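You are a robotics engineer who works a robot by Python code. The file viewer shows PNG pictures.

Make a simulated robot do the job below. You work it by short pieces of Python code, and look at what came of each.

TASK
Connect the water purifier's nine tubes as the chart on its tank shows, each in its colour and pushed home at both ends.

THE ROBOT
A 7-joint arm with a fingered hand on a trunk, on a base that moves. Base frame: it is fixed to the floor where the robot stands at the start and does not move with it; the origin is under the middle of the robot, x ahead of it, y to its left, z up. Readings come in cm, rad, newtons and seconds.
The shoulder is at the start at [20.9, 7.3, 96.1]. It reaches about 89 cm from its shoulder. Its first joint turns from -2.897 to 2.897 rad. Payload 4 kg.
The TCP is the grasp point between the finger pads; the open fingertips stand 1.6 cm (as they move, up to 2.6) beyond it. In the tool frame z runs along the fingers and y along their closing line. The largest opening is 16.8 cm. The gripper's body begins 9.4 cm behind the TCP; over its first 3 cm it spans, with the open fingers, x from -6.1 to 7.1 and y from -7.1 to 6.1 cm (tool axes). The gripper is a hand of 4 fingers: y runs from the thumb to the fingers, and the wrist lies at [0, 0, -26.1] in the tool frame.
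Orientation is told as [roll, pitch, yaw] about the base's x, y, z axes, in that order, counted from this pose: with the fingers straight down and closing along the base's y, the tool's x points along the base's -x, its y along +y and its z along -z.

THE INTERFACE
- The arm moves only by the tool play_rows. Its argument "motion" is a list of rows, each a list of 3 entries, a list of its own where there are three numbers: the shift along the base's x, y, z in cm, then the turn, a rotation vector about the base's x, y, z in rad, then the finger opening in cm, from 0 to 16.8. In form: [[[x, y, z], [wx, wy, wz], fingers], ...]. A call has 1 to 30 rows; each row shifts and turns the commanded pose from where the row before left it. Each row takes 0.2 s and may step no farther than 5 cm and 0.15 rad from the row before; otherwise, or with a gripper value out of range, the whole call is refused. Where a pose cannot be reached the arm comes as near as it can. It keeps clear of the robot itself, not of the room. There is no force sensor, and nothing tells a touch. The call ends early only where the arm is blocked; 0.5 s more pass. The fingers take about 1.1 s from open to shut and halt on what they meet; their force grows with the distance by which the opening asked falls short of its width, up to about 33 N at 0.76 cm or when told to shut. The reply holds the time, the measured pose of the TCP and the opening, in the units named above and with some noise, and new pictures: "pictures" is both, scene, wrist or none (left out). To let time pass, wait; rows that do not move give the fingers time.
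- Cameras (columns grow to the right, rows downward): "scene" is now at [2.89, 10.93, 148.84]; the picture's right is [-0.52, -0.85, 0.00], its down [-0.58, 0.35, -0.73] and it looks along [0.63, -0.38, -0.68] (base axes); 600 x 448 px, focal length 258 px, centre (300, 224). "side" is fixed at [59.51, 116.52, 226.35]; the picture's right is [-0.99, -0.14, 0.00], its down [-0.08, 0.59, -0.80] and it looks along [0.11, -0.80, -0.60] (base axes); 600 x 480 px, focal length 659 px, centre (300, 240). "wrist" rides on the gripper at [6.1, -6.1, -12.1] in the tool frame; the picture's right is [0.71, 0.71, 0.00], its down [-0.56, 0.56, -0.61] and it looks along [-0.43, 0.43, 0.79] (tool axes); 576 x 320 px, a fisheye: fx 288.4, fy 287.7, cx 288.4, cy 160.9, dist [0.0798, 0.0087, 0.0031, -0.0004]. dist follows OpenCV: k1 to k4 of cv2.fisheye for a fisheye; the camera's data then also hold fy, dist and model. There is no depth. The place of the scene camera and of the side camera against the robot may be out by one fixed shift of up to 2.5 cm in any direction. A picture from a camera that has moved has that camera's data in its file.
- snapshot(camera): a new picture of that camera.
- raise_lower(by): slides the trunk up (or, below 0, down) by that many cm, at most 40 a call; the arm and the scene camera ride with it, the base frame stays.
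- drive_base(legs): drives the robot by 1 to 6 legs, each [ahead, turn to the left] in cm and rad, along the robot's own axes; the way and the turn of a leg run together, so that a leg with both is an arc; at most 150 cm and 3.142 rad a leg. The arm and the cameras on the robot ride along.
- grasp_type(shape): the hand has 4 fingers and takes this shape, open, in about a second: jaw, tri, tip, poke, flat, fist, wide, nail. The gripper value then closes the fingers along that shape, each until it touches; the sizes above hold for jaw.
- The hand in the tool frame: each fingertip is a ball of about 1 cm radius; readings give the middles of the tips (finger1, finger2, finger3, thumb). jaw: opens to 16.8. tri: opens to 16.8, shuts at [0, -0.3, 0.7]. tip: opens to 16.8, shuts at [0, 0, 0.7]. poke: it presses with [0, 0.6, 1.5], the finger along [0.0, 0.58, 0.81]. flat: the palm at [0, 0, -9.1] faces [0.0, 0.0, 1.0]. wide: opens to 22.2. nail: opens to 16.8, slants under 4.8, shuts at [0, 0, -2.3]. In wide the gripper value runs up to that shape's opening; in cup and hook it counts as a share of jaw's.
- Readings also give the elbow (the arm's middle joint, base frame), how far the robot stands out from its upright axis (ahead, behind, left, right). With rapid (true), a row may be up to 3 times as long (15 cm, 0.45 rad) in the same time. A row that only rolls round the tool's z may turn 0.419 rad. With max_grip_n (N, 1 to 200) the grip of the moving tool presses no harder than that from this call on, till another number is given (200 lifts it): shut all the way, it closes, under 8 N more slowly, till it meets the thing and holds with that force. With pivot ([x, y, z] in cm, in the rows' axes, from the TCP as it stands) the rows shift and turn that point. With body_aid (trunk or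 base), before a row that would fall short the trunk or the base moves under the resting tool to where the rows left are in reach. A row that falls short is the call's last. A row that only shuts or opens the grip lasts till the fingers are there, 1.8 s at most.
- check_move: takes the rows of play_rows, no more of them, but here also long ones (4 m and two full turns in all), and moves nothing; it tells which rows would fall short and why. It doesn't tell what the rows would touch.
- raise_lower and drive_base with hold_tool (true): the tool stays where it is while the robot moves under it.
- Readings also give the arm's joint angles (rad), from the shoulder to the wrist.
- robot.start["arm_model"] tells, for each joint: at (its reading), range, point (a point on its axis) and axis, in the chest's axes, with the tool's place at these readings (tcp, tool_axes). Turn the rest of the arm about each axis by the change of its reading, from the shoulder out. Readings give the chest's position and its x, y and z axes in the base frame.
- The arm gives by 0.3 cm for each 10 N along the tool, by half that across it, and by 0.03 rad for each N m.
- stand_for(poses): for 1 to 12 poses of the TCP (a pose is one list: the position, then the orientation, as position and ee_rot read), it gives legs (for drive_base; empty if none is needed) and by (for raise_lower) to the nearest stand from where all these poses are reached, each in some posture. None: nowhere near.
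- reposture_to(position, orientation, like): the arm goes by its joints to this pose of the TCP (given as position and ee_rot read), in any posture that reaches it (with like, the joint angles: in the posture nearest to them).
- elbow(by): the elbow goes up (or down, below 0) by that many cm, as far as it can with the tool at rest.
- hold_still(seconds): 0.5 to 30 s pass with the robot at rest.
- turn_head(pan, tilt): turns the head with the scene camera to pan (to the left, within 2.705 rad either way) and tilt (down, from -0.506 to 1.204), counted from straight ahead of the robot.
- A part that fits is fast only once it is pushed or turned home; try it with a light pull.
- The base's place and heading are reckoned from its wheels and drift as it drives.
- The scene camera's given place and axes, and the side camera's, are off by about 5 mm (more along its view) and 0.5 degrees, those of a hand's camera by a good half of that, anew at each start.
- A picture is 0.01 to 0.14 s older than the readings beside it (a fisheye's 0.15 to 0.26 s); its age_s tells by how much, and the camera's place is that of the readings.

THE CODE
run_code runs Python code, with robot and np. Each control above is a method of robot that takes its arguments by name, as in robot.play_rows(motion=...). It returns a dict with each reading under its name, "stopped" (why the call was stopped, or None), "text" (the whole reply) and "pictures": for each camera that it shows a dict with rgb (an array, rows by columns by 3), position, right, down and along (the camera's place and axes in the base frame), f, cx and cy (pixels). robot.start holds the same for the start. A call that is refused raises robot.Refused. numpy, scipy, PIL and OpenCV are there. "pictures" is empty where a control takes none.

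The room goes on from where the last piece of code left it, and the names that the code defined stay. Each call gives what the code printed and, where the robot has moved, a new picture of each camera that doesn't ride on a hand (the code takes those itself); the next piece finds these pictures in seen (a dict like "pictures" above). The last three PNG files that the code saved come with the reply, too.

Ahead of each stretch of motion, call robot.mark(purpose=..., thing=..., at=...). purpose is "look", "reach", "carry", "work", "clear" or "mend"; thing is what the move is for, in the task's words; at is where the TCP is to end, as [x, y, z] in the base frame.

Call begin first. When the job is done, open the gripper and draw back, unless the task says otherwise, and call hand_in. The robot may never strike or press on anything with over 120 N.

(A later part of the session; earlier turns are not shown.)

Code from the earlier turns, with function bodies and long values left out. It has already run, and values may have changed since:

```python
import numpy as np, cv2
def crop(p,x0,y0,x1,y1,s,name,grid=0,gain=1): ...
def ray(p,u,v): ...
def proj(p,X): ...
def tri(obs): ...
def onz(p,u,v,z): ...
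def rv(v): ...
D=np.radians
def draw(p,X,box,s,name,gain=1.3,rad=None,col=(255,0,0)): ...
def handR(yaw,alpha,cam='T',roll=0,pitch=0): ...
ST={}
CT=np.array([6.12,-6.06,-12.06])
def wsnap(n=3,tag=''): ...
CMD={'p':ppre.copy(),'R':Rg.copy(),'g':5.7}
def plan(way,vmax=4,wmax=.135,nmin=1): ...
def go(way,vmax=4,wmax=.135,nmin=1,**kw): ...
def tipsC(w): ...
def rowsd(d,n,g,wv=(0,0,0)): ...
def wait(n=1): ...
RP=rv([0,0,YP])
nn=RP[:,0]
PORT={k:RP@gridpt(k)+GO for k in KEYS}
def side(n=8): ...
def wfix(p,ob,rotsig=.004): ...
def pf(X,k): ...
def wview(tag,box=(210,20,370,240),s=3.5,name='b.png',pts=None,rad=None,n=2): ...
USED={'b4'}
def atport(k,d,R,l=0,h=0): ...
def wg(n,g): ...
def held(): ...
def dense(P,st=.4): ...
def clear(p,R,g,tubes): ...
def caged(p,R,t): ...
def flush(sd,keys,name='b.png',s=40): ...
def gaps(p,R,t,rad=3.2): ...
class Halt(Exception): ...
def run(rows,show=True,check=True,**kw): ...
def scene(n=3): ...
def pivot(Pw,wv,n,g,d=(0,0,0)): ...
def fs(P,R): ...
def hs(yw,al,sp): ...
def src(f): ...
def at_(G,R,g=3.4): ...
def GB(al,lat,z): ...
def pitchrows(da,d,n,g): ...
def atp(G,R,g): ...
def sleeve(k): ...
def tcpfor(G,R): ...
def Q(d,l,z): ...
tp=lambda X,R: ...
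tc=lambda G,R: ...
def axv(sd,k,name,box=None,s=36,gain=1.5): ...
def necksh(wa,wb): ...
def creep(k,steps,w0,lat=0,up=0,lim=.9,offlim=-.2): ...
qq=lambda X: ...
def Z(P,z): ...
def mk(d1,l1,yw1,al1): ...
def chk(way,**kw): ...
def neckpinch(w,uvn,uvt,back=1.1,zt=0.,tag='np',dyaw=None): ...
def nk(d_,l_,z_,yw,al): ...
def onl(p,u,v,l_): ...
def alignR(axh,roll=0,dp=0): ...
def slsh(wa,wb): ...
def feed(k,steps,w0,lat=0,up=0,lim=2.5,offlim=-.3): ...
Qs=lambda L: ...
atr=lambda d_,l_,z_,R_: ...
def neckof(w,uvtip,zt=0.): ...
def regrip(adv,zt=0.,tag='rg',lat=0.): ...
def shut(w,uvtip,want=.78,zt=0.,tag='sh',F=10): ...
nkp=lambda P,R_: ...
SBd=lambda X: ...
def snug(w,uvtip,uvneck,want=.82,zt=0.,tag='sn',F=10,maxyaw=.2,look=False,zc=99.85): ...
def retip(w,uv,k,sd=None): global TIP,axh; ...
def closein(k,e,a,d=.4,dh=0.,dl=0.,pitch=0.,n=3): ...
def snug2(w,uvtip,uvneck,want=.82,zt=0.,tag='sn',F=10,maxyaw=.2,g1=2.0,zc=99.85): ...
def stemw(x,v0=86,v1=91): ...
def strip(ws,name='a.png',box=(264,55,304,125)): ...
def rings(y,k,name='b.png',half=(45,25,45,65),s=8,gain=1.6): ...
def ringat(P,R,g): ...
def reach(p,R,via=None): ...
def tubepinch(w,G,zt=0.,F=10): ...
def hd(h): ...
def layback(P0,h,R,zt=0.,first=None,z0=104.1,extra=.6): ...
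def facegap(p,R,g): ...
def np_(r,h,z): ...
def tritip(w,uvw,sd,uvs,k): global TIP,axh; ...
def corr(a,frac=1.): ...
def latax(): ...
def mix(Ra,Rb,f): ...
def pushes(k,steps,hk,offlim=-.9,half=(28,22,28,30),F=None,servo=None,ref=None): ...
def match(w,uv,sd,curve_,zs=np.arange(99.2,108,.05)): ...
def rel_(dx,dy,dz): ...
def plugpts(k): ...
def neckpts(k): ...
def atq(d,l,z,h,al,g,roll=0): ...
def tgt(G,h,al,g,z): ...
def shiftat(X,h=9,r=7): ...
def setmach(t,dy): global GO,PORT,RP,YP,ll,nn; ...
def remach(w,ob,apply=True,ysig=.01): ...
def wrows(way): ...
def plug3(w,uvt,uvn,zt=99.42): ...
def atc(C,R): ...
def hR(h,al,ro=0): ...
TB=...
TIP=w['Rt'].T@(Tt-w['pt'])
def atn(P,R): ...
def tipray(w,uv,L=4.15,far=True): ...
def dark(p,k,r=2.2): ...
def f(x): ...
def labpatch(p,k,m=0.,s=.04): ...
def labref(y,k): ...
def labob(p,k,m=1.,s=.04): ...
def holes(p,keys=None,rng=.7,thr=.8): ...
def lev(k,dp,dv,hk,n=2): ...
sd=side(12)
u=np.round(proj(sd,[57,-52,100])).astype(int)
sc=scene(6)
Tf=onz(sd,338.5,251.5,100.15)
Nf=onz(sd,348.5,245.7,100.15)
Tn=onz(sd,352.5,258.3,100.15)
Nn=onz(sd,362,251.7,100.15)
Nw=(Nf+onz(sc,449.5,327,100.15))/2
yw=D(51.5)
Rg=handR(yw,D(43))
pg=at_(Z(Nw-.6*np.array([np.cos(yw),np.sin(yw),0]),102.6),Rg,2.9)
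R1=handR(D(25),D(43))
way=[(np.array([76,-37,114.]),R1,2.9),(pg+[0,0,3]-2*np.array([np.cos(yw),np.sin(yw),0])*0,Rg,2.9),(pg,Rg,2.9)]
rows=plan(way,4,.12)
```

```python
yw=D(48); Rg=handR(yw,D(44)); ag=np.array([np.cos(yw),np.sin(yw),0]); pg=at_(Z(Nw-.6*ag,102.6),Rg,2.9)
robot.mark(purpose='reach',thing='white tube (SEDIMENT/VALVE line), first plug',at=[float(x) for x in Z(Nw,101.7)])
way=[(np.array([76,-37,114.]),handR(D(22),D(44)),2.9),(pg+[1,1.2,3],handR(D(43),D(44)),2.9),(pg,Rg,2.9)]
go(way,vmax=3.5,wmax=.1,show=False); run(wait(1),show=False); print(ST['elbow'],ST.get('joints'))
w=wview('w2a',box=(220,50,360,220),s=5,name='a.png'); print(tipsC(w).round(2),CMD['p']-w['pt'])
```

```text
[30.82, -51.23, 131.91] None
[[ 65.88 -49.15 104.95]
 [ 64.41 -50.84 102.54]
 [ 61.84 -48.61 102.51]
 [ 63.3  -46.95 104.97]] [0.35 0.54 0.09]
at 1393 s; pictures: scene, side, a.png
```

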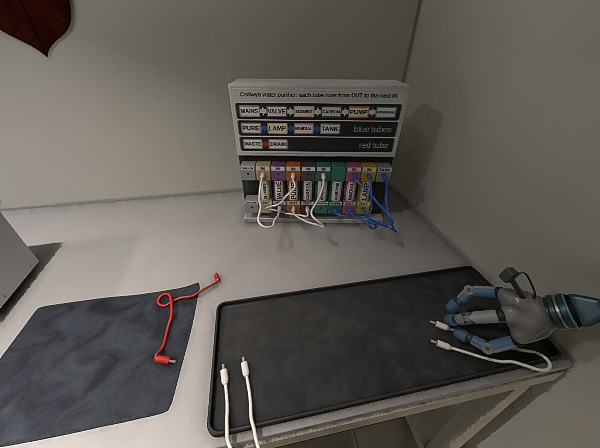

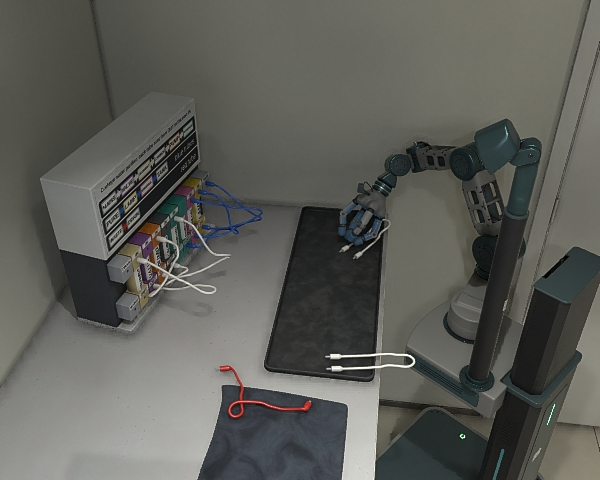

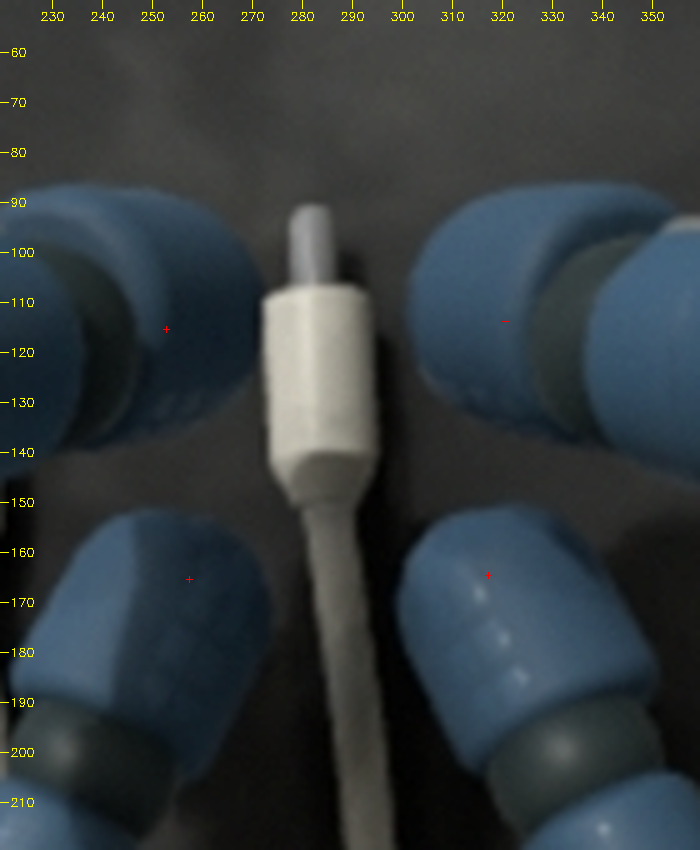

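```python
w=snug(w,(282,91.5),(285,150.5),want=.58,zt=.4,tag='w2b',F=12,maxyaw=.05)
```

```text
len 4.14 neck [[ 43.66 -38.22 100.15]] dyaw 2.9 off [-0.34 -0.54  0.  ] -0.09 move [ 0.36  0.61 -2.12]
t 1395.7 d 1.76 g 1.31
[101.75 100.54 100.56 101.86] [[0.69, -0.76, 0.46], [-0.94, -0.87, 0.51], [-0.92, 0.89, 0.49], [0.95, 0.95, 0.56]]
at 1396 s; pictures: scene, side, b.png
```

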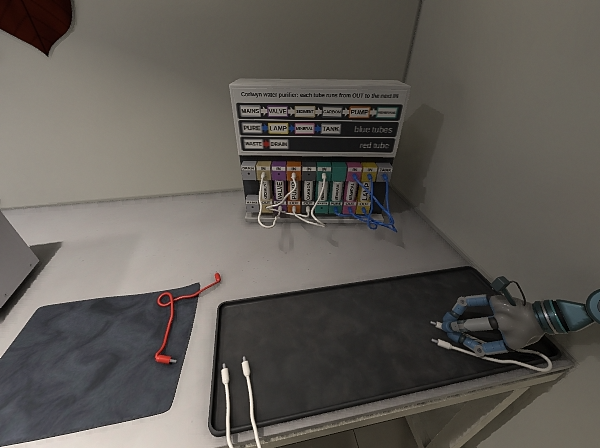

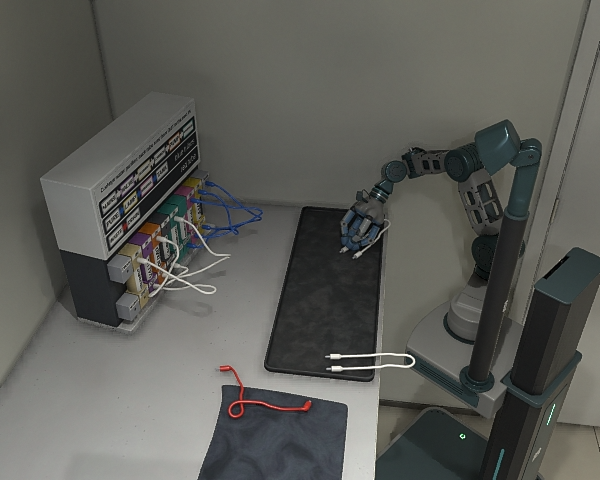

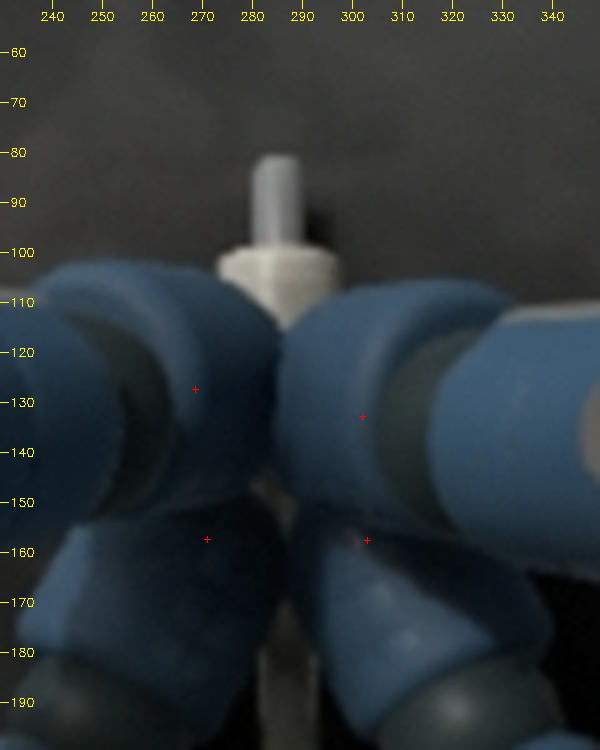

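```python
N,a,al=neckof(w,(285,82),.4); NK=w['Rt'].T@(N-w['pt']); wN=w
sd=side(16); sc=scene(16)
P=np.array([PORT[k_] for k_ in('b0','b1','b5','t0','t2','t4')])
draw(sd,P,(105,205,245,345),7,'a.png',1.2); draw(sc,P,(230,155,350,245),8,'b.png',1.2)
```

```text
neck ahead of tips 0.45 h 0.4 hand [-0.9   0.17  1.1 ]
at 1403 s; pictures: a.png, b.png
```

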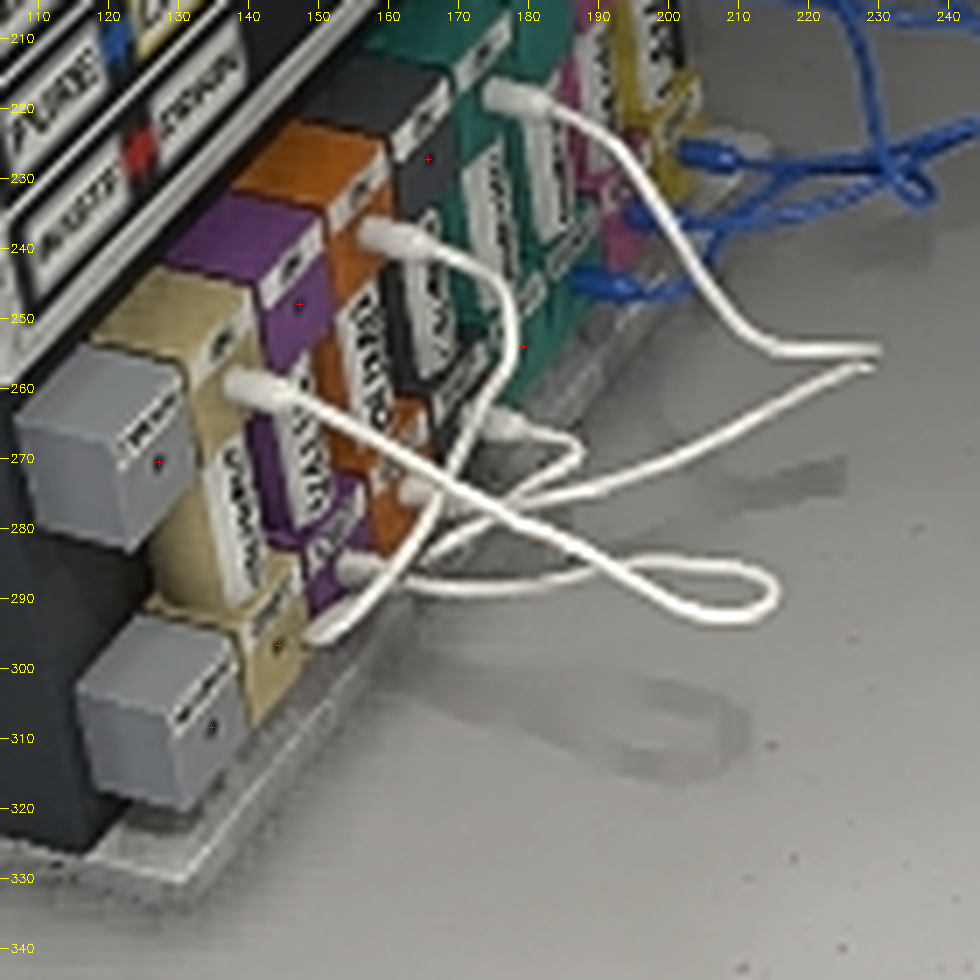

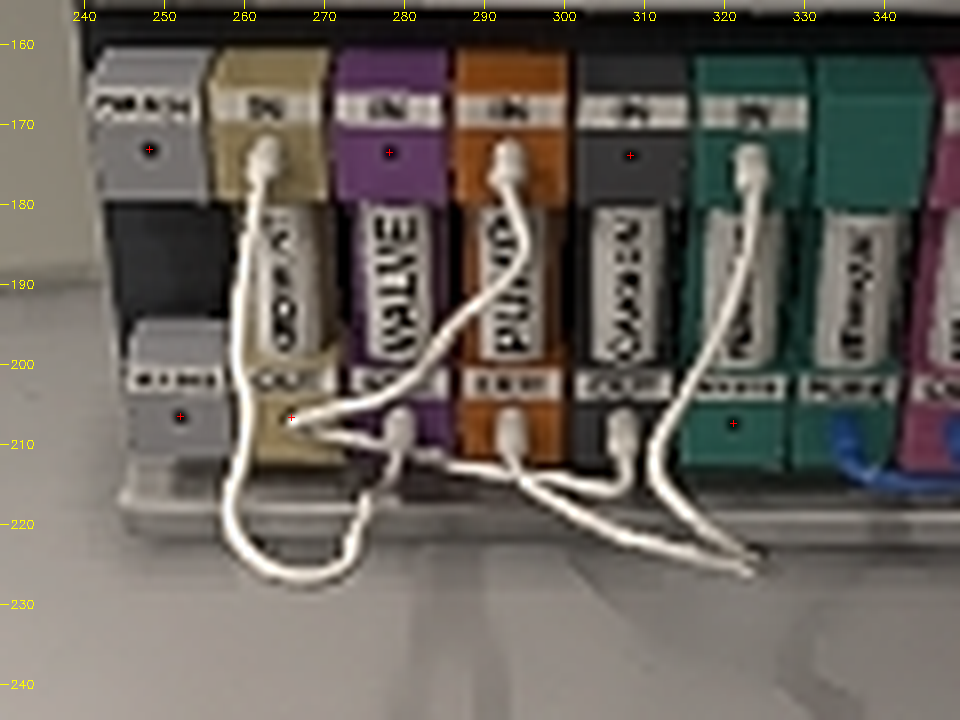

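```python
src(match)
for a_,b_ in (((148.5,295.3),(265.7,207)),((215.5,289),(267,226.5)),((230.5,255),(324,225.5)),((188,269.5),(306,216))):
    X,r_=tri([(sd,*a_),(sc,*b_)]); print(qq(X),r_)
crop(sd,138,275,178,305,24,'a.png',grid=5,gain=1.1); crop(sc,255,192,295,222,24,'b.png',grid=5,gain=1.1)
```

```text
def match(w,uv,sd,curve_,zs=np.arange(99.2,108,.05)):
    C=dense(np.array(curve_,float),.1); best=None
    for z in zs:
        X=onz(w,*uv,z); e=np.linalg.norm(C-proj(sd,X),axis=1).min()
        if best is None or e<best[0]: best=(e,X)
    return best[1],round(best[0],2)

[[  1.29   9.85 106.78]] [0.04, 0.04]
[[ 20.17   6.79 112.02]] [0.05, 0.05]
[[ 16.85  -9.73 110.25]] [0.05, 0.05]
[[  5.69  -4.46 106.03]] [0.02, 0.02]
at 1403 s; pictures: a.png, b.png
```

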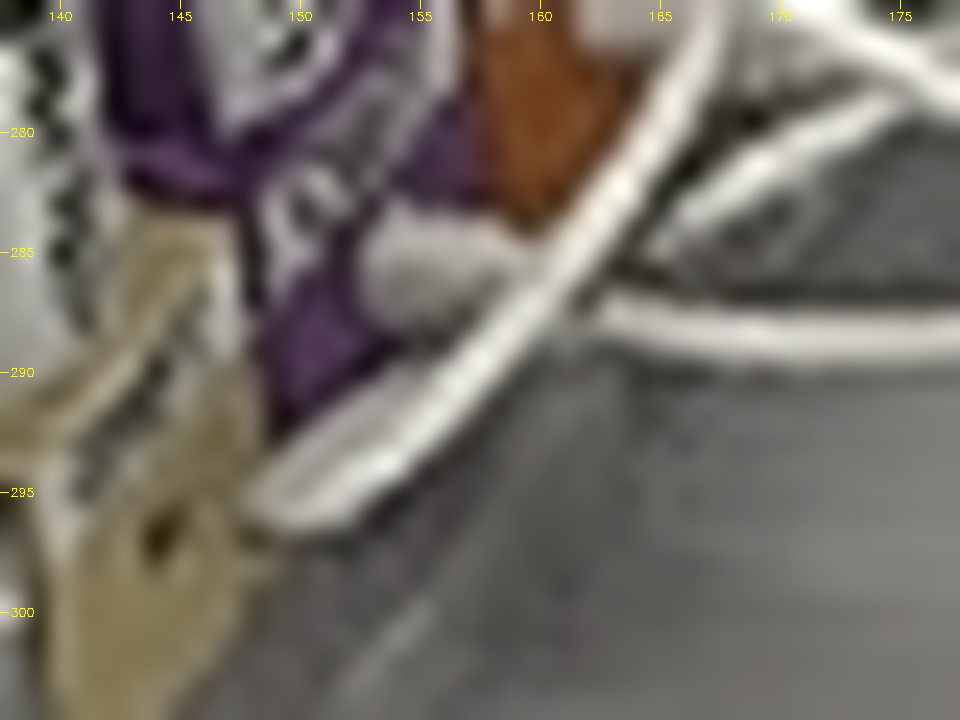

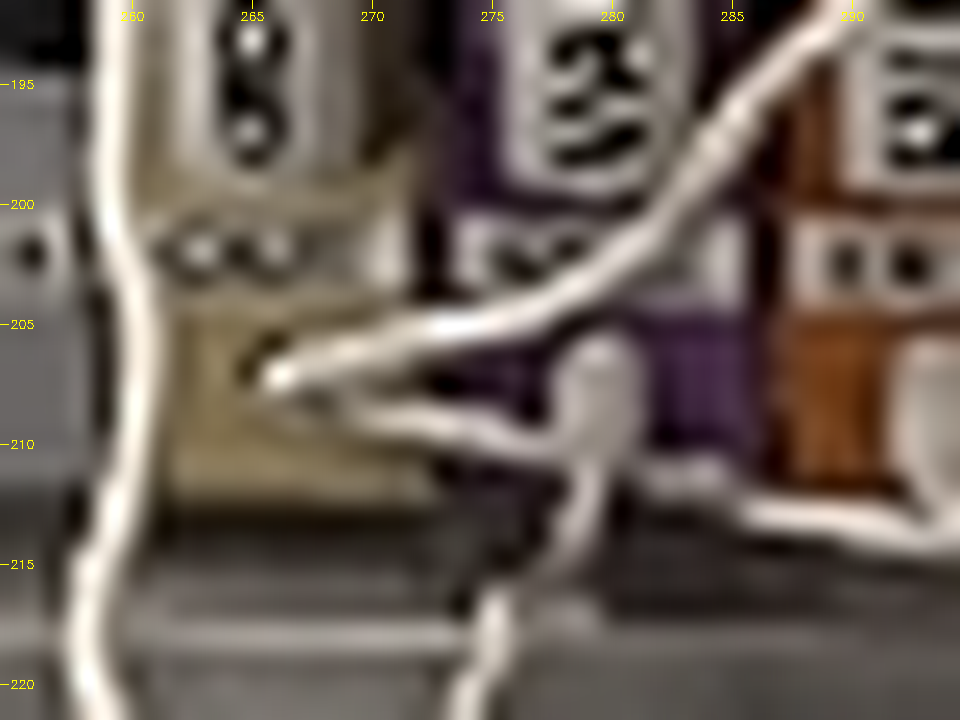

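```python
def stereo(ca,cb,pa,pb,n=400):
    A=dense(np.array(ca,float),.4); B=dense(np.array(cb,float),.15)
    def rays(p,U): return np.array([(lambda r:r[-1] if isinstance(r,tuple) else r)(ray(p,*u)) for u in U])
    ra,rb=rays(pa,A),rays(pb,B); b=pb['position']-pa['position']; nrm=np.cross(ra[:,None],rb[None]); E=np.abs(nrm@b)/np.linalg.norm(nrm,axis=2)
    Cst=np.full(E.shape,1e9); Cst[0,:3]=E[0,:3]; bk=np.zeros(E.shape,int)
    for i in range(1,len(A)):
        for j in range(len(B)):
            lo=max(0,j-10); c=Cst[i-1,lo:j+1]+.002*(np.arange(j-lo,-1,-1)-len(B)/len(A))**2; m=c.argmin(); Cst[i,j]=c[m]+E[i,j]; bk[i,j]=lo+m
    j=len(B)-1; out=[]
    for i in range(len(A)-1,-1,-1): out.append(tri([(pa,*A[i]),(pb,*B[j])])[0]); j=bk[i,j]
    X=np.array(out[::-1]); from scipy.ndimage import gaussian_filter1d as gf
    return gf(X,1.5,axis=0,mode='nearest')
up=stereo([(148.8,295.3),(152,295.3),(157,290.3),(163,282),(168,273),(173,262),(177.5,252),(177,246.5),(172,241.8),(166,239.7)],[(266,207),(270,205.8),(277,204.7),(282,201),(285,196),(292,190),(294.5,185),(293.7,180),(293.2,177.5)],sd,sc)
lo=stereo([(148.8,295.3),(151,293),(155,290.5),(166,284),(176,278.5),(184,273.5),(187.5,270)],[(266,207),(268.5,208.4),(274,209.2),(278,210.4),(286,212.7),(295,214),(304,215.8)],sd,sc)
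print(qq(up[::5])); print(qq(lo[::6]))
wb=stereo([(147,261),(160,267.5),(176,277.5),(190,285),(201,291),(208,292.7),(214,291),(215.3,288),(210,285.7),(198,284.7),(190,286),(180,288.3),(170,288.7),(162,287.5)],[(262,177),(260.3,183),(259.2,193),(259.5,200),(260.3,206),(259.3,213),(258,219),(260,224),(266,226.5),(272,225),(274.2,220),(275.5,216.5),(278.5,213),(279,210.5)],sd,sc)
print(qq(wb[::10]))
TB={'Wdu':up,'Wdl':lo,'Wb':wb,'We':TB['We'],'b2':dense([PORT['b2'],PORT['b2']-2.9*nn],.3),'t1':dense([PORT['t1'],PORT['t1']-2.9*nn],.3)}
for ro in (10,20,28):
  for al in (43,33):
    R=hR(0,al,ro); print(ro,al,[{k_:v for k_,v in clear(atn(PORT['b1']-d_*nn,R),R,.7,TB).items() if k_ in('Wdu','Wdl','Wb','b2')} for d_ in (4.7,3.7,2.8)])
```

```text
[[  1.4    9.75 106.79]
 [  2.06   9.7  107.08]
 [  2.55   9.6  107.43]
 [  2.98   9.37 107.83]
 [  3.28   8.97 108.14]
 [  3.49   8.62 108.39]
 [  3.62   8.14 108.63]
 [  3.72   7.59 108.83]
 [  3.8    7.   108.98]
 [  3.88   6.42 109.15]
 [  3.91   5.9  109.27]
 [  3.96   5.36 109.49]
 [  4.11   4.98 109.9 ]
 [  4.28   4.59 110.3 ]
 [  4.44   4.21 110.71]
 [  4.56   3.89 111.04]
 [  4.7    3.57 111.48]
 [  4.89   3.33 112.01]
 [  5.09   3.08 112.54]
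 [  5.29   2.84 113.07]
 [  5.48   2.59 113.58]
 [  5.6    2.31 113.96]
 [  5.71   1.95 114.36]
 [  5.83   1.58 114.77]
 [  5.94   1.2  115.19]
 [  6.05   0.84 115.61]
 [  6.14   0.49 115.99]
 [  5.98   0.13 116.36]
 [  5.84  -0.15 116.9 ]
 [  5.61  -0.36 117.28]
 [  5.1   -0.53 117.51]
 [  4.72  -0.47 117.94]
 [  4.38  -0.37 118.37]
 [  3.9   -0.3  118.56]
 [  3.32  -0.2  118.73]
 [  2.83  -0.09 118.93]]
[[  1.14   9.41 106.46]
 [  0.46   7.51 105.4 ]
 [  0.68   6.75 105.37]
 [  0.77   5.82 105.11]
 [  0.98   5.07 105.  ]
 [  1.2    4.26 104.88]
 [  1.44   3.47 104.78]
 [  1.7    2.7  104.71]
 [  2.12   2.23 104.9 ]
 [  2.57   1.87 105.15]
 [  3.11   1.49 105.44]
 [  3.62   1.09 105.72]
 [  4.15   0.7  106.01]
 [  4.58   0.35 106.24]
 [  5.    -0.17 106.44]
 [  5.42  -0.71 106.63]
 [  5.78  -1.35 106.73]
 [  5.9   -2.14 106.63]
 [  5.79  -3.44 106.28]]
[[  2.87  10.   119.11]
 [  3.89  10.06 118.89]
 [  4.98  10.14 118.63]
 [  6.04  10.19 118.35]
 [  6.93  10.18 117.98]
 [  7.87  10.18 117.52]
 [  8.82  10.18 117.06]
 [  9.73  10.13 116.56]
 [ 10.59  10.01 115.97]
 [ 11.42   9.9  115.51]
 [ 12.31   9.7  114.94]
 [ 13.22   9.52 114.38]
 [ 14.23   9.52 114.02]
 [ 15.16   9.53 113.67]
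 [ 16.2    9.57 113.33]
 [ 17.24   9.63 113.  ]
 [ 18.18   9.49 112.78]
 [ 19.07   9.05 112.37]
 [ 19.96   8.5  112.52]
 [ 19.9    6.76 111.88]
 [ 18.82   5.7  111.51]
 [ 17.6    5.43 111.39]
 [ 16.33   5.36 111.09]
 [ 15.06   5.29 110.79]
 [ 13.91   5.27 110.47]
 [ 12.63   5.32 109.91]
 [ 11.47   5.38 109.38]
 [ 10.2    5.45 108.73]
 [  8.88   5.48 108.03]
 [  7.63   5.4  107.5 ]
 [  6.23   5.29 106.94]
 [  4.94   5.16 106.45]
 [  3.56   5.07 106.22]]
10 43 [{'Wdu': -0.6, 'Wdl': 1.6, 'Wb': -2.0, 'b2': 2.7}, {'Wdu': -1.0, 'Wdl': 0.8, 'Wb': -2.2, 'b2': 2.6}, {'Wdu': -0.3, 'Wdl': 0.2, 'Wb': -2.4, 'b2': 2.4}]
10 33 [{'Wdu': -0.3, 'Wdl': 1.9, 'Wb': -3.0, 'b2': 2.8}, {'Wdu': -1.0, 'Wdl': 1.1, 'Wb': -3.2, 'b2': 2.6}, {'Wdu': -0.8, 'Wdl': 0.4, 'Wb': -3.3, 'b2': 2.4}]
20 43 [{'Wdu': -0.4, 'Wdl': 1.6, 'Wb': -1.9, 'b2': 2.3}, {'Wdu': -1.2, 'Wdl': 0.7, 'Wb': -2.2, 'b2': 2.1}, {'Wdu': -0.8, 'Wdl': 0.1, 'Wb': -2.5, 'b2': 2.0}]
20 33 [{'Wdu': -0.1, 'Wdl': 1.9, 'Wb': -2.6, 'b2': 2.5}, {'Wdu': -0.7, 'Wdl': 1.0, 'Wb': -2.7, 'b2': 2.1}, {'Wdu': -1.2, 'Wdl': 0.4, 'Wb': -2.5, 'b2': 2.0}]
28 43 [{'Wdu': -0.3, 'Wdl': 1.6, 'Wb': -1.2, 'b2': 1.9}, {'Wdu': -1.0, 'Wdl': 0.7, 'Wb': -1.3, 'b2': 1.6}, {'Wdu': -1.2, 'Wdl': 0.1, 'Wb': -1.4, 'b2': 1.5}]
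28 33 [{'Wdu': -0.1, 'Wdl': 1.9, 'Wb': -2.1, 'b2': 2.2}, {'Wdu': -0.8, 'Wdl': 1.0, 'Wb': -2.1, 'b2': 1.7}, {'Wdu': -1.0, 'Wdl': 0.4, 'Wb': -2.3, 'b2': 1.5}]
at 1403 s; pictures: none, as the robot has not moved
```

```python
robot.mark(purpose='carry',thing='white tube, first plug to SEDIMENT OUT',at=[float(x) for x in PORT['b1']-5*nn+[0,0,1]])
def W(x,y,z,yaw,al=43,ro=0): R=handR(D(yaw),D(al),roll=D(ro)); return (atn([x,y,z],R),R,.5)
def WQ(d,l,z,h,al=43,ro=0,g=.5): R=hR(h,al,ro); return (atn(Q(d,l,z),R),R,g)
P0=CMD['p']+CMD['R']@NK; print(P0)
way=[W(P0[0]+.3,P0[1]+.4,101.3,51,44),W(66.5,-45,103.3,49,44),W(71,-38,104,42,43)]
go(way,vmax=2,wmax=.06,show=False); run(wait(1),show=False); held()
w=wview('w2c',box=(230,50,350,200),s=5,name='a.png')
way2=[W(79,-25,104.5,30),W(86,-11,104.5,18),W(93,-3,105,6,43,4),WQ(16,16,106,6,43,8),WQ(9,16,107,2,43,10)]
print(chk(way2,vmax=3,wmax=.06)); 
for p_,R_,g_ in way2: print(clear(p_,R_,.7,TB))
```

```text
[ 63.84 -48.33  99.91]
t 1406.2 d 2.03 g 1.21
ok
{'Wdu': 29.4, 'Wdl': 26.5, 'Wb': 21.4, 'We': 14.1, 'b2': 32.8, 't1': 37.8, 'tab': 4.7, 'face': 31.3}
{'Wdu': 22.2, 'Wdl': 21.9, 'Wb': 9.7, 'We': 12.9, 'b2': 24.5, 't1': 27.9, 'tab': 4.7, 'face': 27.6}
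{'Wdu': 18.8, 'Wdl': 20.4, 'Wb': 3.4, 'We': 17.5, 'b2': 20.5, 't1': 21.7, 'tab': 5.1, 'face': 22.6}
{'Wdu': 11.7, 'Wdl': 13.6, 'Wb': 0.4, 'We': 15.9, 'b2': 14.3, 't1': 14.1, 'tab': 6.0, 'face': 13.9}
{'Wdu': 6.1, 'Wdl': 7.6, 'Wb': -0.1, 'We': 13.2, 'b2': 9.9, 't1': 8.0, 'tab': 7.0, 'face': 7.0}
at 1407 s; pictures: scene, side, a.png
```

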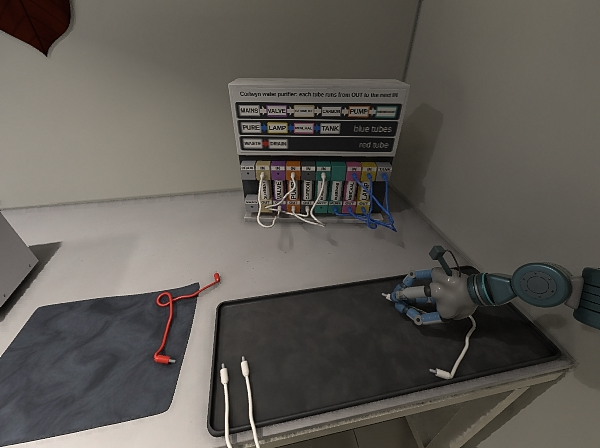

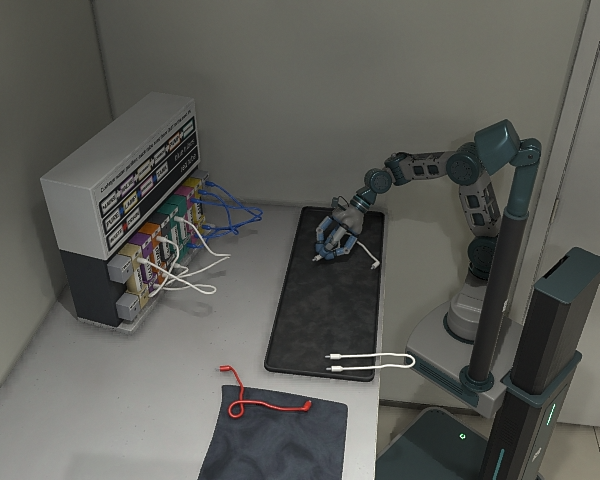

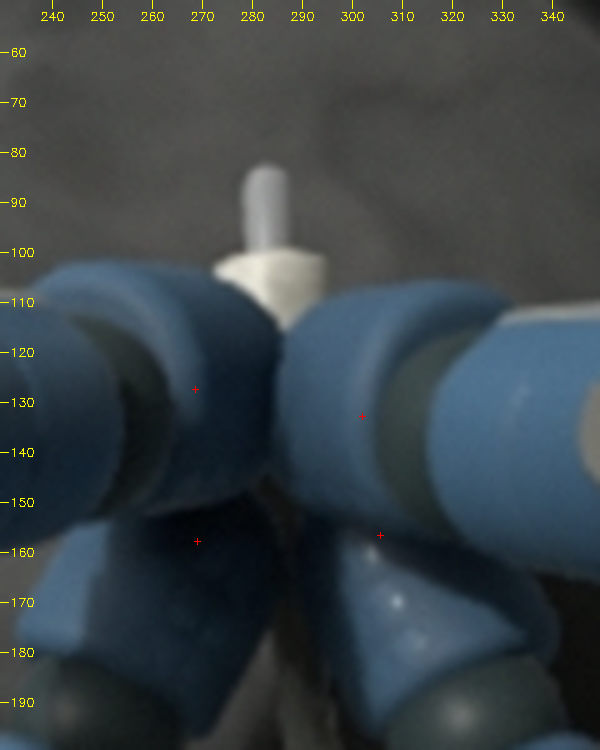

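```python
way2=[W(79,-25,105,30),W(86,-11,105,18),W(93,-2.3,105,6,43,3),WQ(16,17,106,4,43,6),WQ(9,17,107,1,43,10)]
go(way2,vmax=2.6,wmax=.06,show=False,max_grip_n=16); run(wait(1),show=False); held()
w=wview('w2d',box=(200,20,440,200),s=4,name='a.png')
sd=side(12); u=np.round(proj(sd,w['pt']+w['Rt']@NK)).astype(int); crop(sd,u[0]-24,u[1]-12,u[0]+6,u[1]+12,30,'b.png',grid=2,gain=1.3)
```

```text
t 1415.6 d 1.99 g 1.21
at 1418 s; pictures: scene, side, a.png, b.png
```

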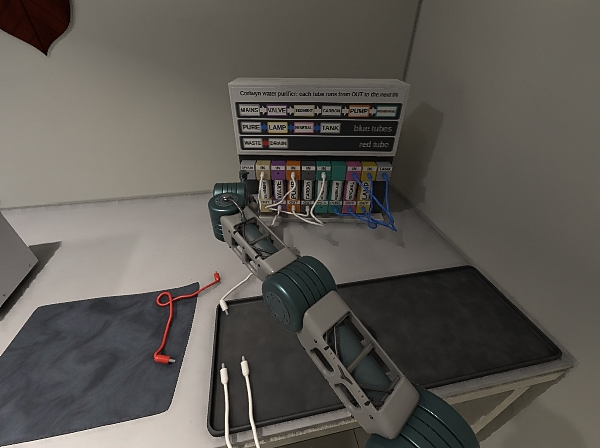

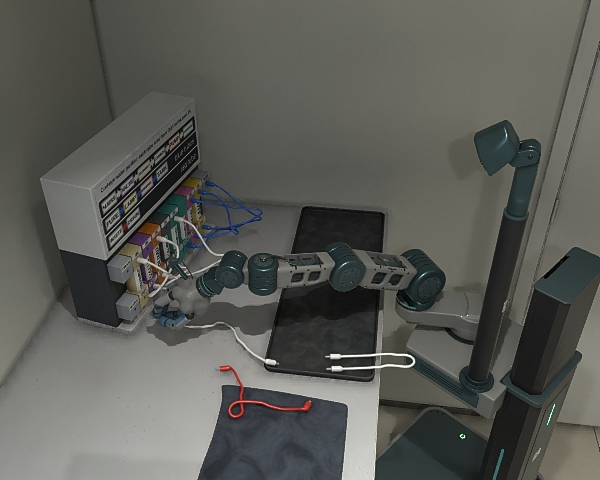

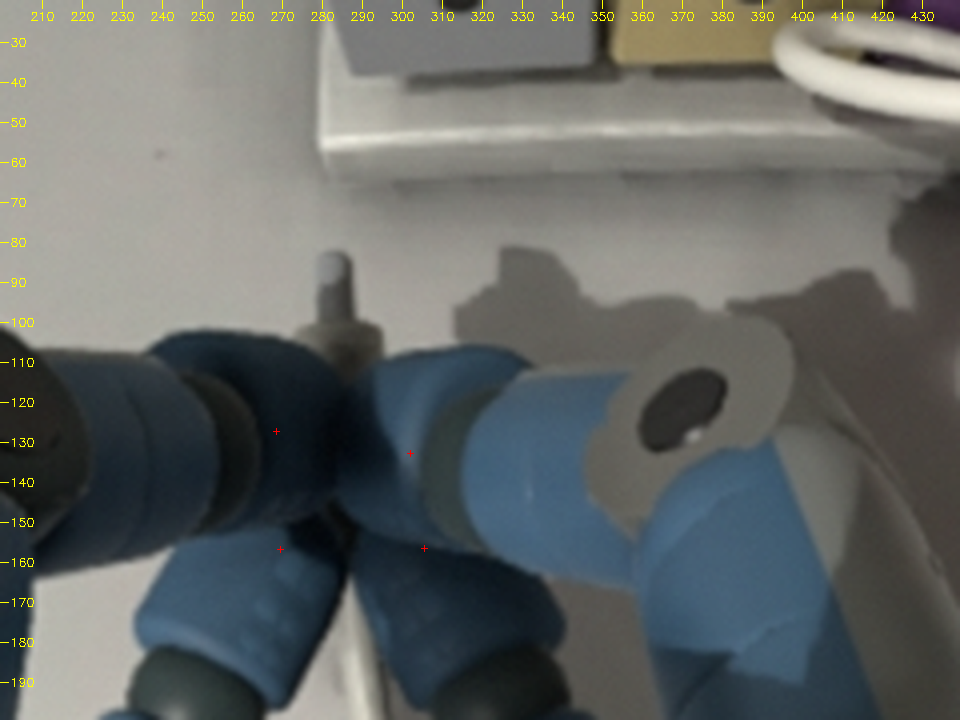

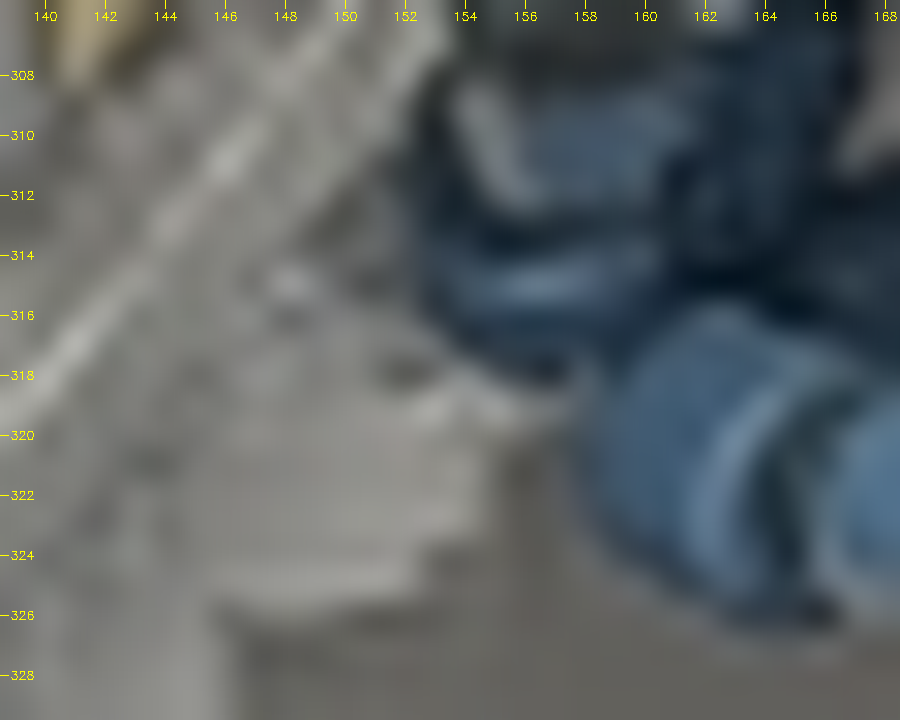

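```python
k='b1'; ob=holes(w,['b0','b1'],thr=.6); print(ob); y=wfix(w,ob) if ob else w; print(y.get('corr'))
e,a=tritip(y,(283,84.3),sd,(147.2,315.2),k); X=tipray(y,(283,84.3)); print(pf(X,k),proj(sd,X))
offh=(y['pt']+y['Rt']@NK)-(CMD['p']+CMD['R']@NK); print(RP.T@offh)
```

```text
{'b0': array([314.47,  19.8 ]), 'b1': array([388.74,  17.16])}
[ 0.08  0.07 -0.04  0.   -0.   -0.  ]
tip [-5.05  6.89  0.83] res [0.09, 0.09] len 4.2 axis [ 1.    0.05 -0.02] rel 41.3 1.6
rel 40.1 lat 1.3 world pitch -2.6 head 2.9
[-5.1   6.89  0.74] [147.71 315.55]
[-0.24 -0.32 -0.02]
at 1418 s; pictures: none, as the robot has not moved
```

```python
robot.mark(purpose='carry',thing='white tube, first plug to SEDIMENT OUT',at=[float(x) for x in PORT['b1']-5*nn+[0,0,1.5]])
Rf=rv(corr(np.array([1,.05,-.025])/np.linalg.norm([1,.05,-.025])))@CMD['R']
def AT(k,d,l,h,R): return (atport(k,d,R,l,h)-offh,R,.5)
way=[AT(k,1.6,5.5,.6,Rf),AT(k,.75,3.2,.5,Rf),AT(k,.65,1.5,.4,Rf),AT(k,.65,0,.15,Rf)]
print(chk(way+[AT(k,-1.5,0,0,Rf)],vmax=1.3,wmax=.05))
go(way,vmax=1.3,wmax=.05,show=False,max_grip_n=20); run(wait(2),show=False); held()
w=wsnap(4,'w2e'); ob=holes(w,['b0','b1'],thr=.6); print(ob); y=wfix(w,ob) if ob else w; print(pf(y['pt']+y['Rt']@TIP,k),RP.T@(y['pt']-CMD['p']))
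draw(y,[y['pt']+y['Rt']@TIP,PORT[k]],(230,40,360,140),7,'a.png',1.5,rad=[.25,.33])
sd=side(12); axv(sd,k,'b.png')
```

```text
ok
t 1421.7 d 1.99 g 1.2
{'b0': array([205.93,  84.04]), 'b1': array([283.2 ,  73.98])}
[-0.45  0.09 -0.28] [-0.03 -0.22 -0.42]
at 1425 s; pictures: scene, side, a.png, b.png
```

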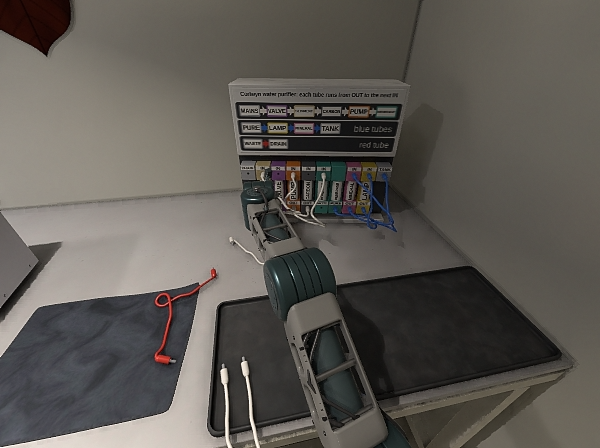

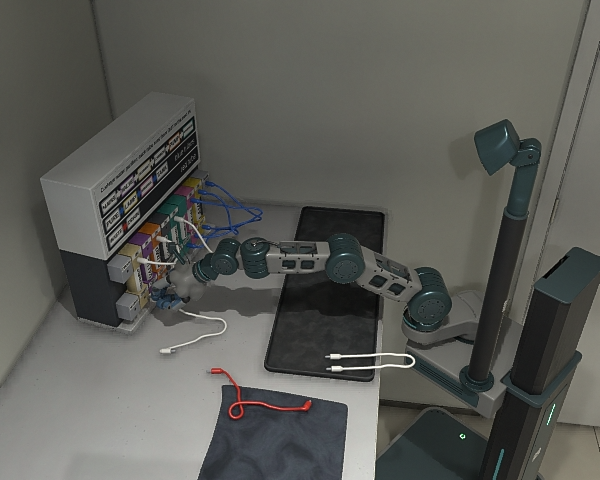

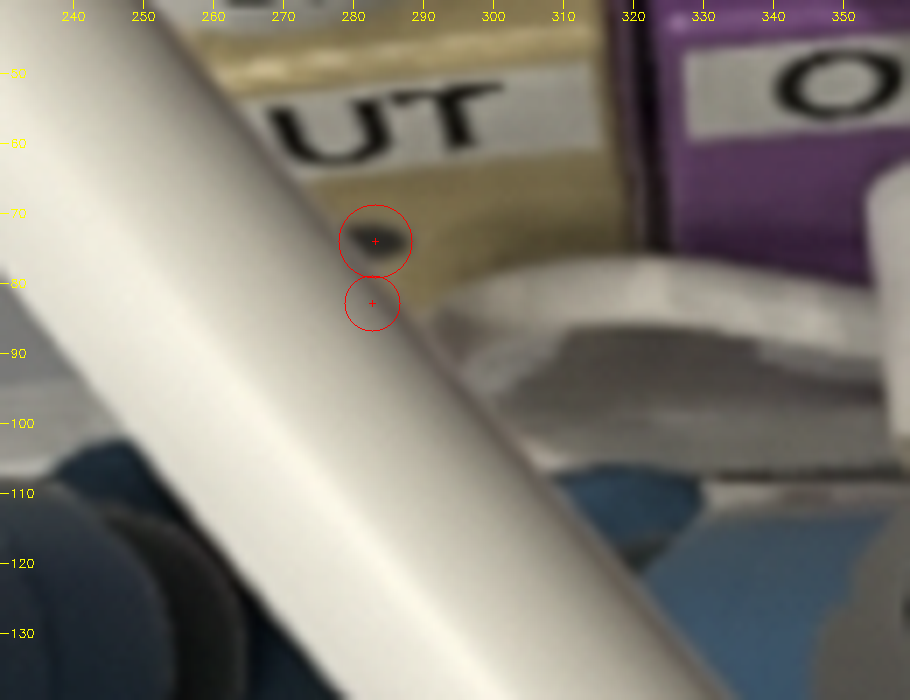

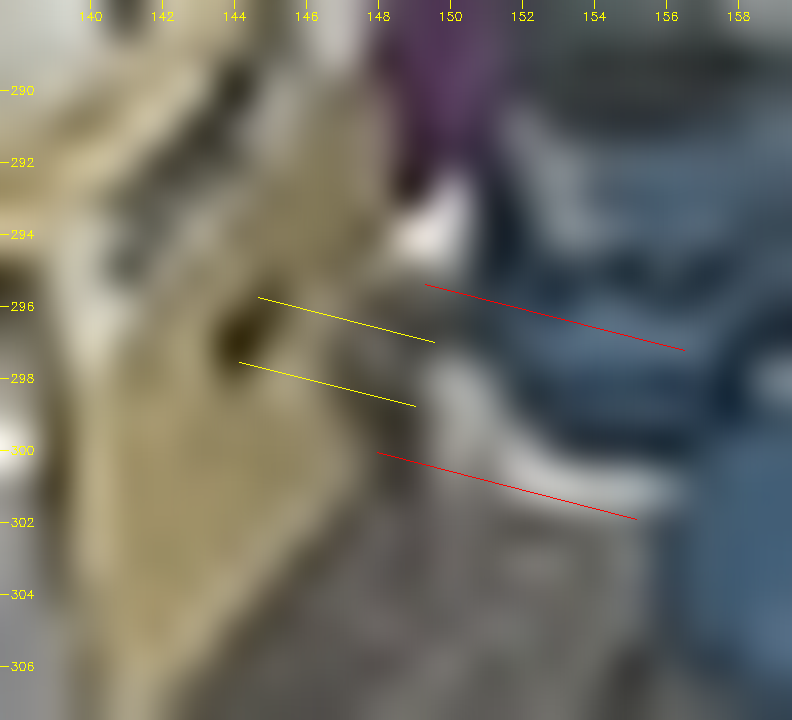

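```python
rows=pivot(CMD['p']+CMD['R']@TIP,nn*D(10),3,.5,RP@np.array([-.05,-.09,.28]))
run(rows+wait(2),show=False); held()
def look(k,hk,box=(240,50,340,130),s=9,n=4,thr=.6,tag='lk'):
    global w,y,sd
    w=wsnap(n,tag); ob=holes(w,hk,thr=thr); y=wfix(w,ob) if ob else w; print(list(ob),'tip',pf(y['pt']+y['Rt']@TIP,k),'NK',pf(y['pt']+y['Rt']@NK,k),'off',RP.T@(y['pt']-CMD['p']))
    draw(y,[y['pt']+y['Rt']@TIP,PORT[k]],box,s,'a.png',1.5,rad=[.25,.33]); sd=side(12); axv(sd,k,'b.png')
look(k,['b0','b1'])
```

```text
t 1428.5 d 1.99 g 1.2
['b0', 'b1'] tip [-0.6  -0.14  0.29] NK [-4.8  -0.14  0.3 ] off [-0.14 -0.37 -0.15]
at 1432 s; pictures: scene, side, a.png, b.png
```

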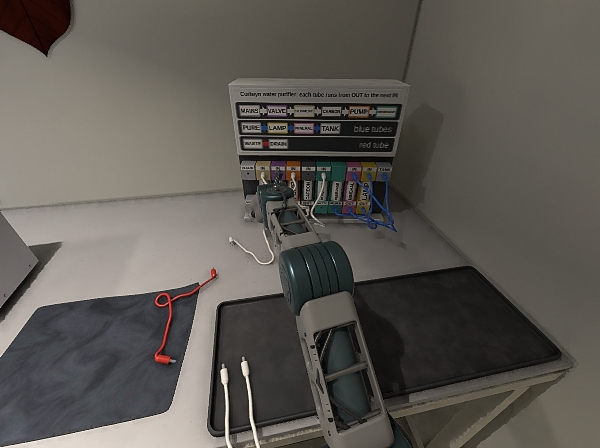

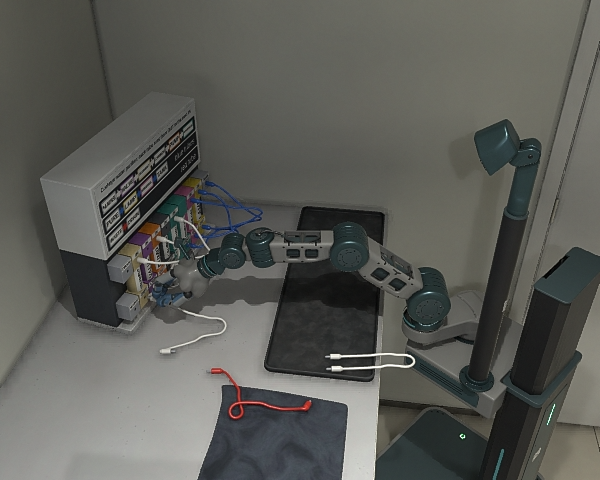

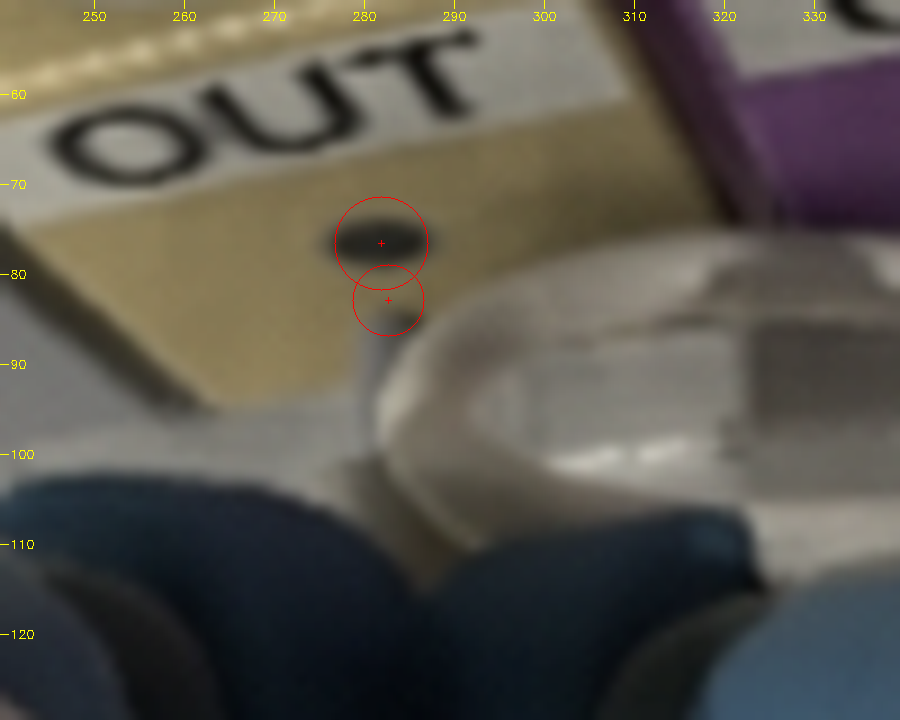

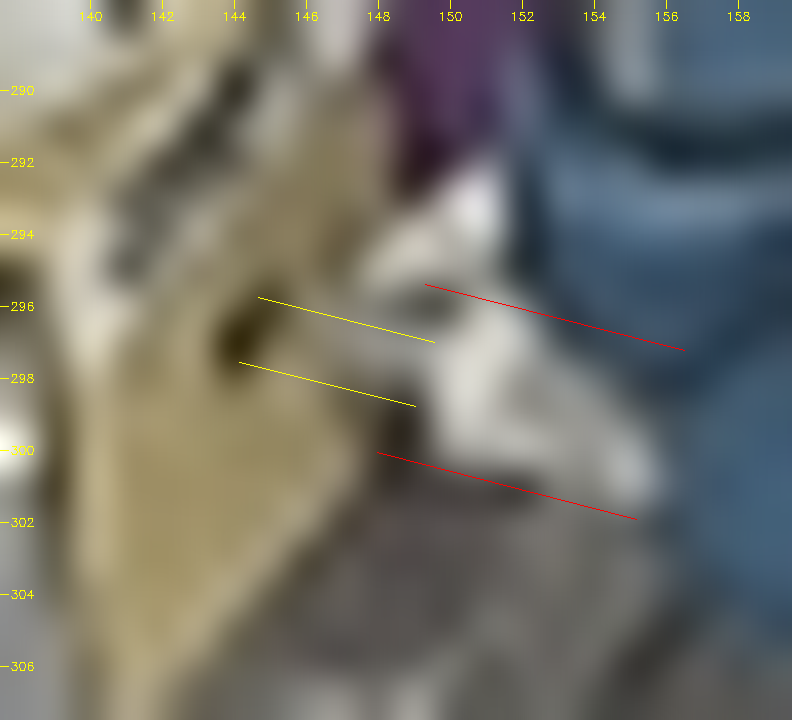

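```python
robot.mark(purpose='mend',thing='white tube, first plug (push the loop end below it)',at=[float(x) for x in PORT['b1']-5*nn+[0,0,1.5]])
labref(y,k); Rf=CMD['R'].copy(); offh=(y['pt']+y['Rt']@TIP)-(CMD['p']+CMD['R']@TIP)
way=[AT(k,.7,1.7,.5,Rf),AT(k,.7,1.7,2.6,Rf),AT(k,.6,-.1,2.6,Rf),AT(k,.55,-.25,1.2,Rf),AT(k,.55,-.05,.15,Rf)]
go(way,vmax=1.2,wmax=.05,show=False); run(wait(2),show=False); held()
look(k,['b0','b1'])
```

```text
t 1434.4 d 1.99 g 1.2
['b0', 'b1'] tip [-0.57  0.01  0.28] NK [-4.76  0.02  0.29] off [-0.15 -0.3  -0.02]
at 1438 s; pictures: scene, side, a.png, b.png
```

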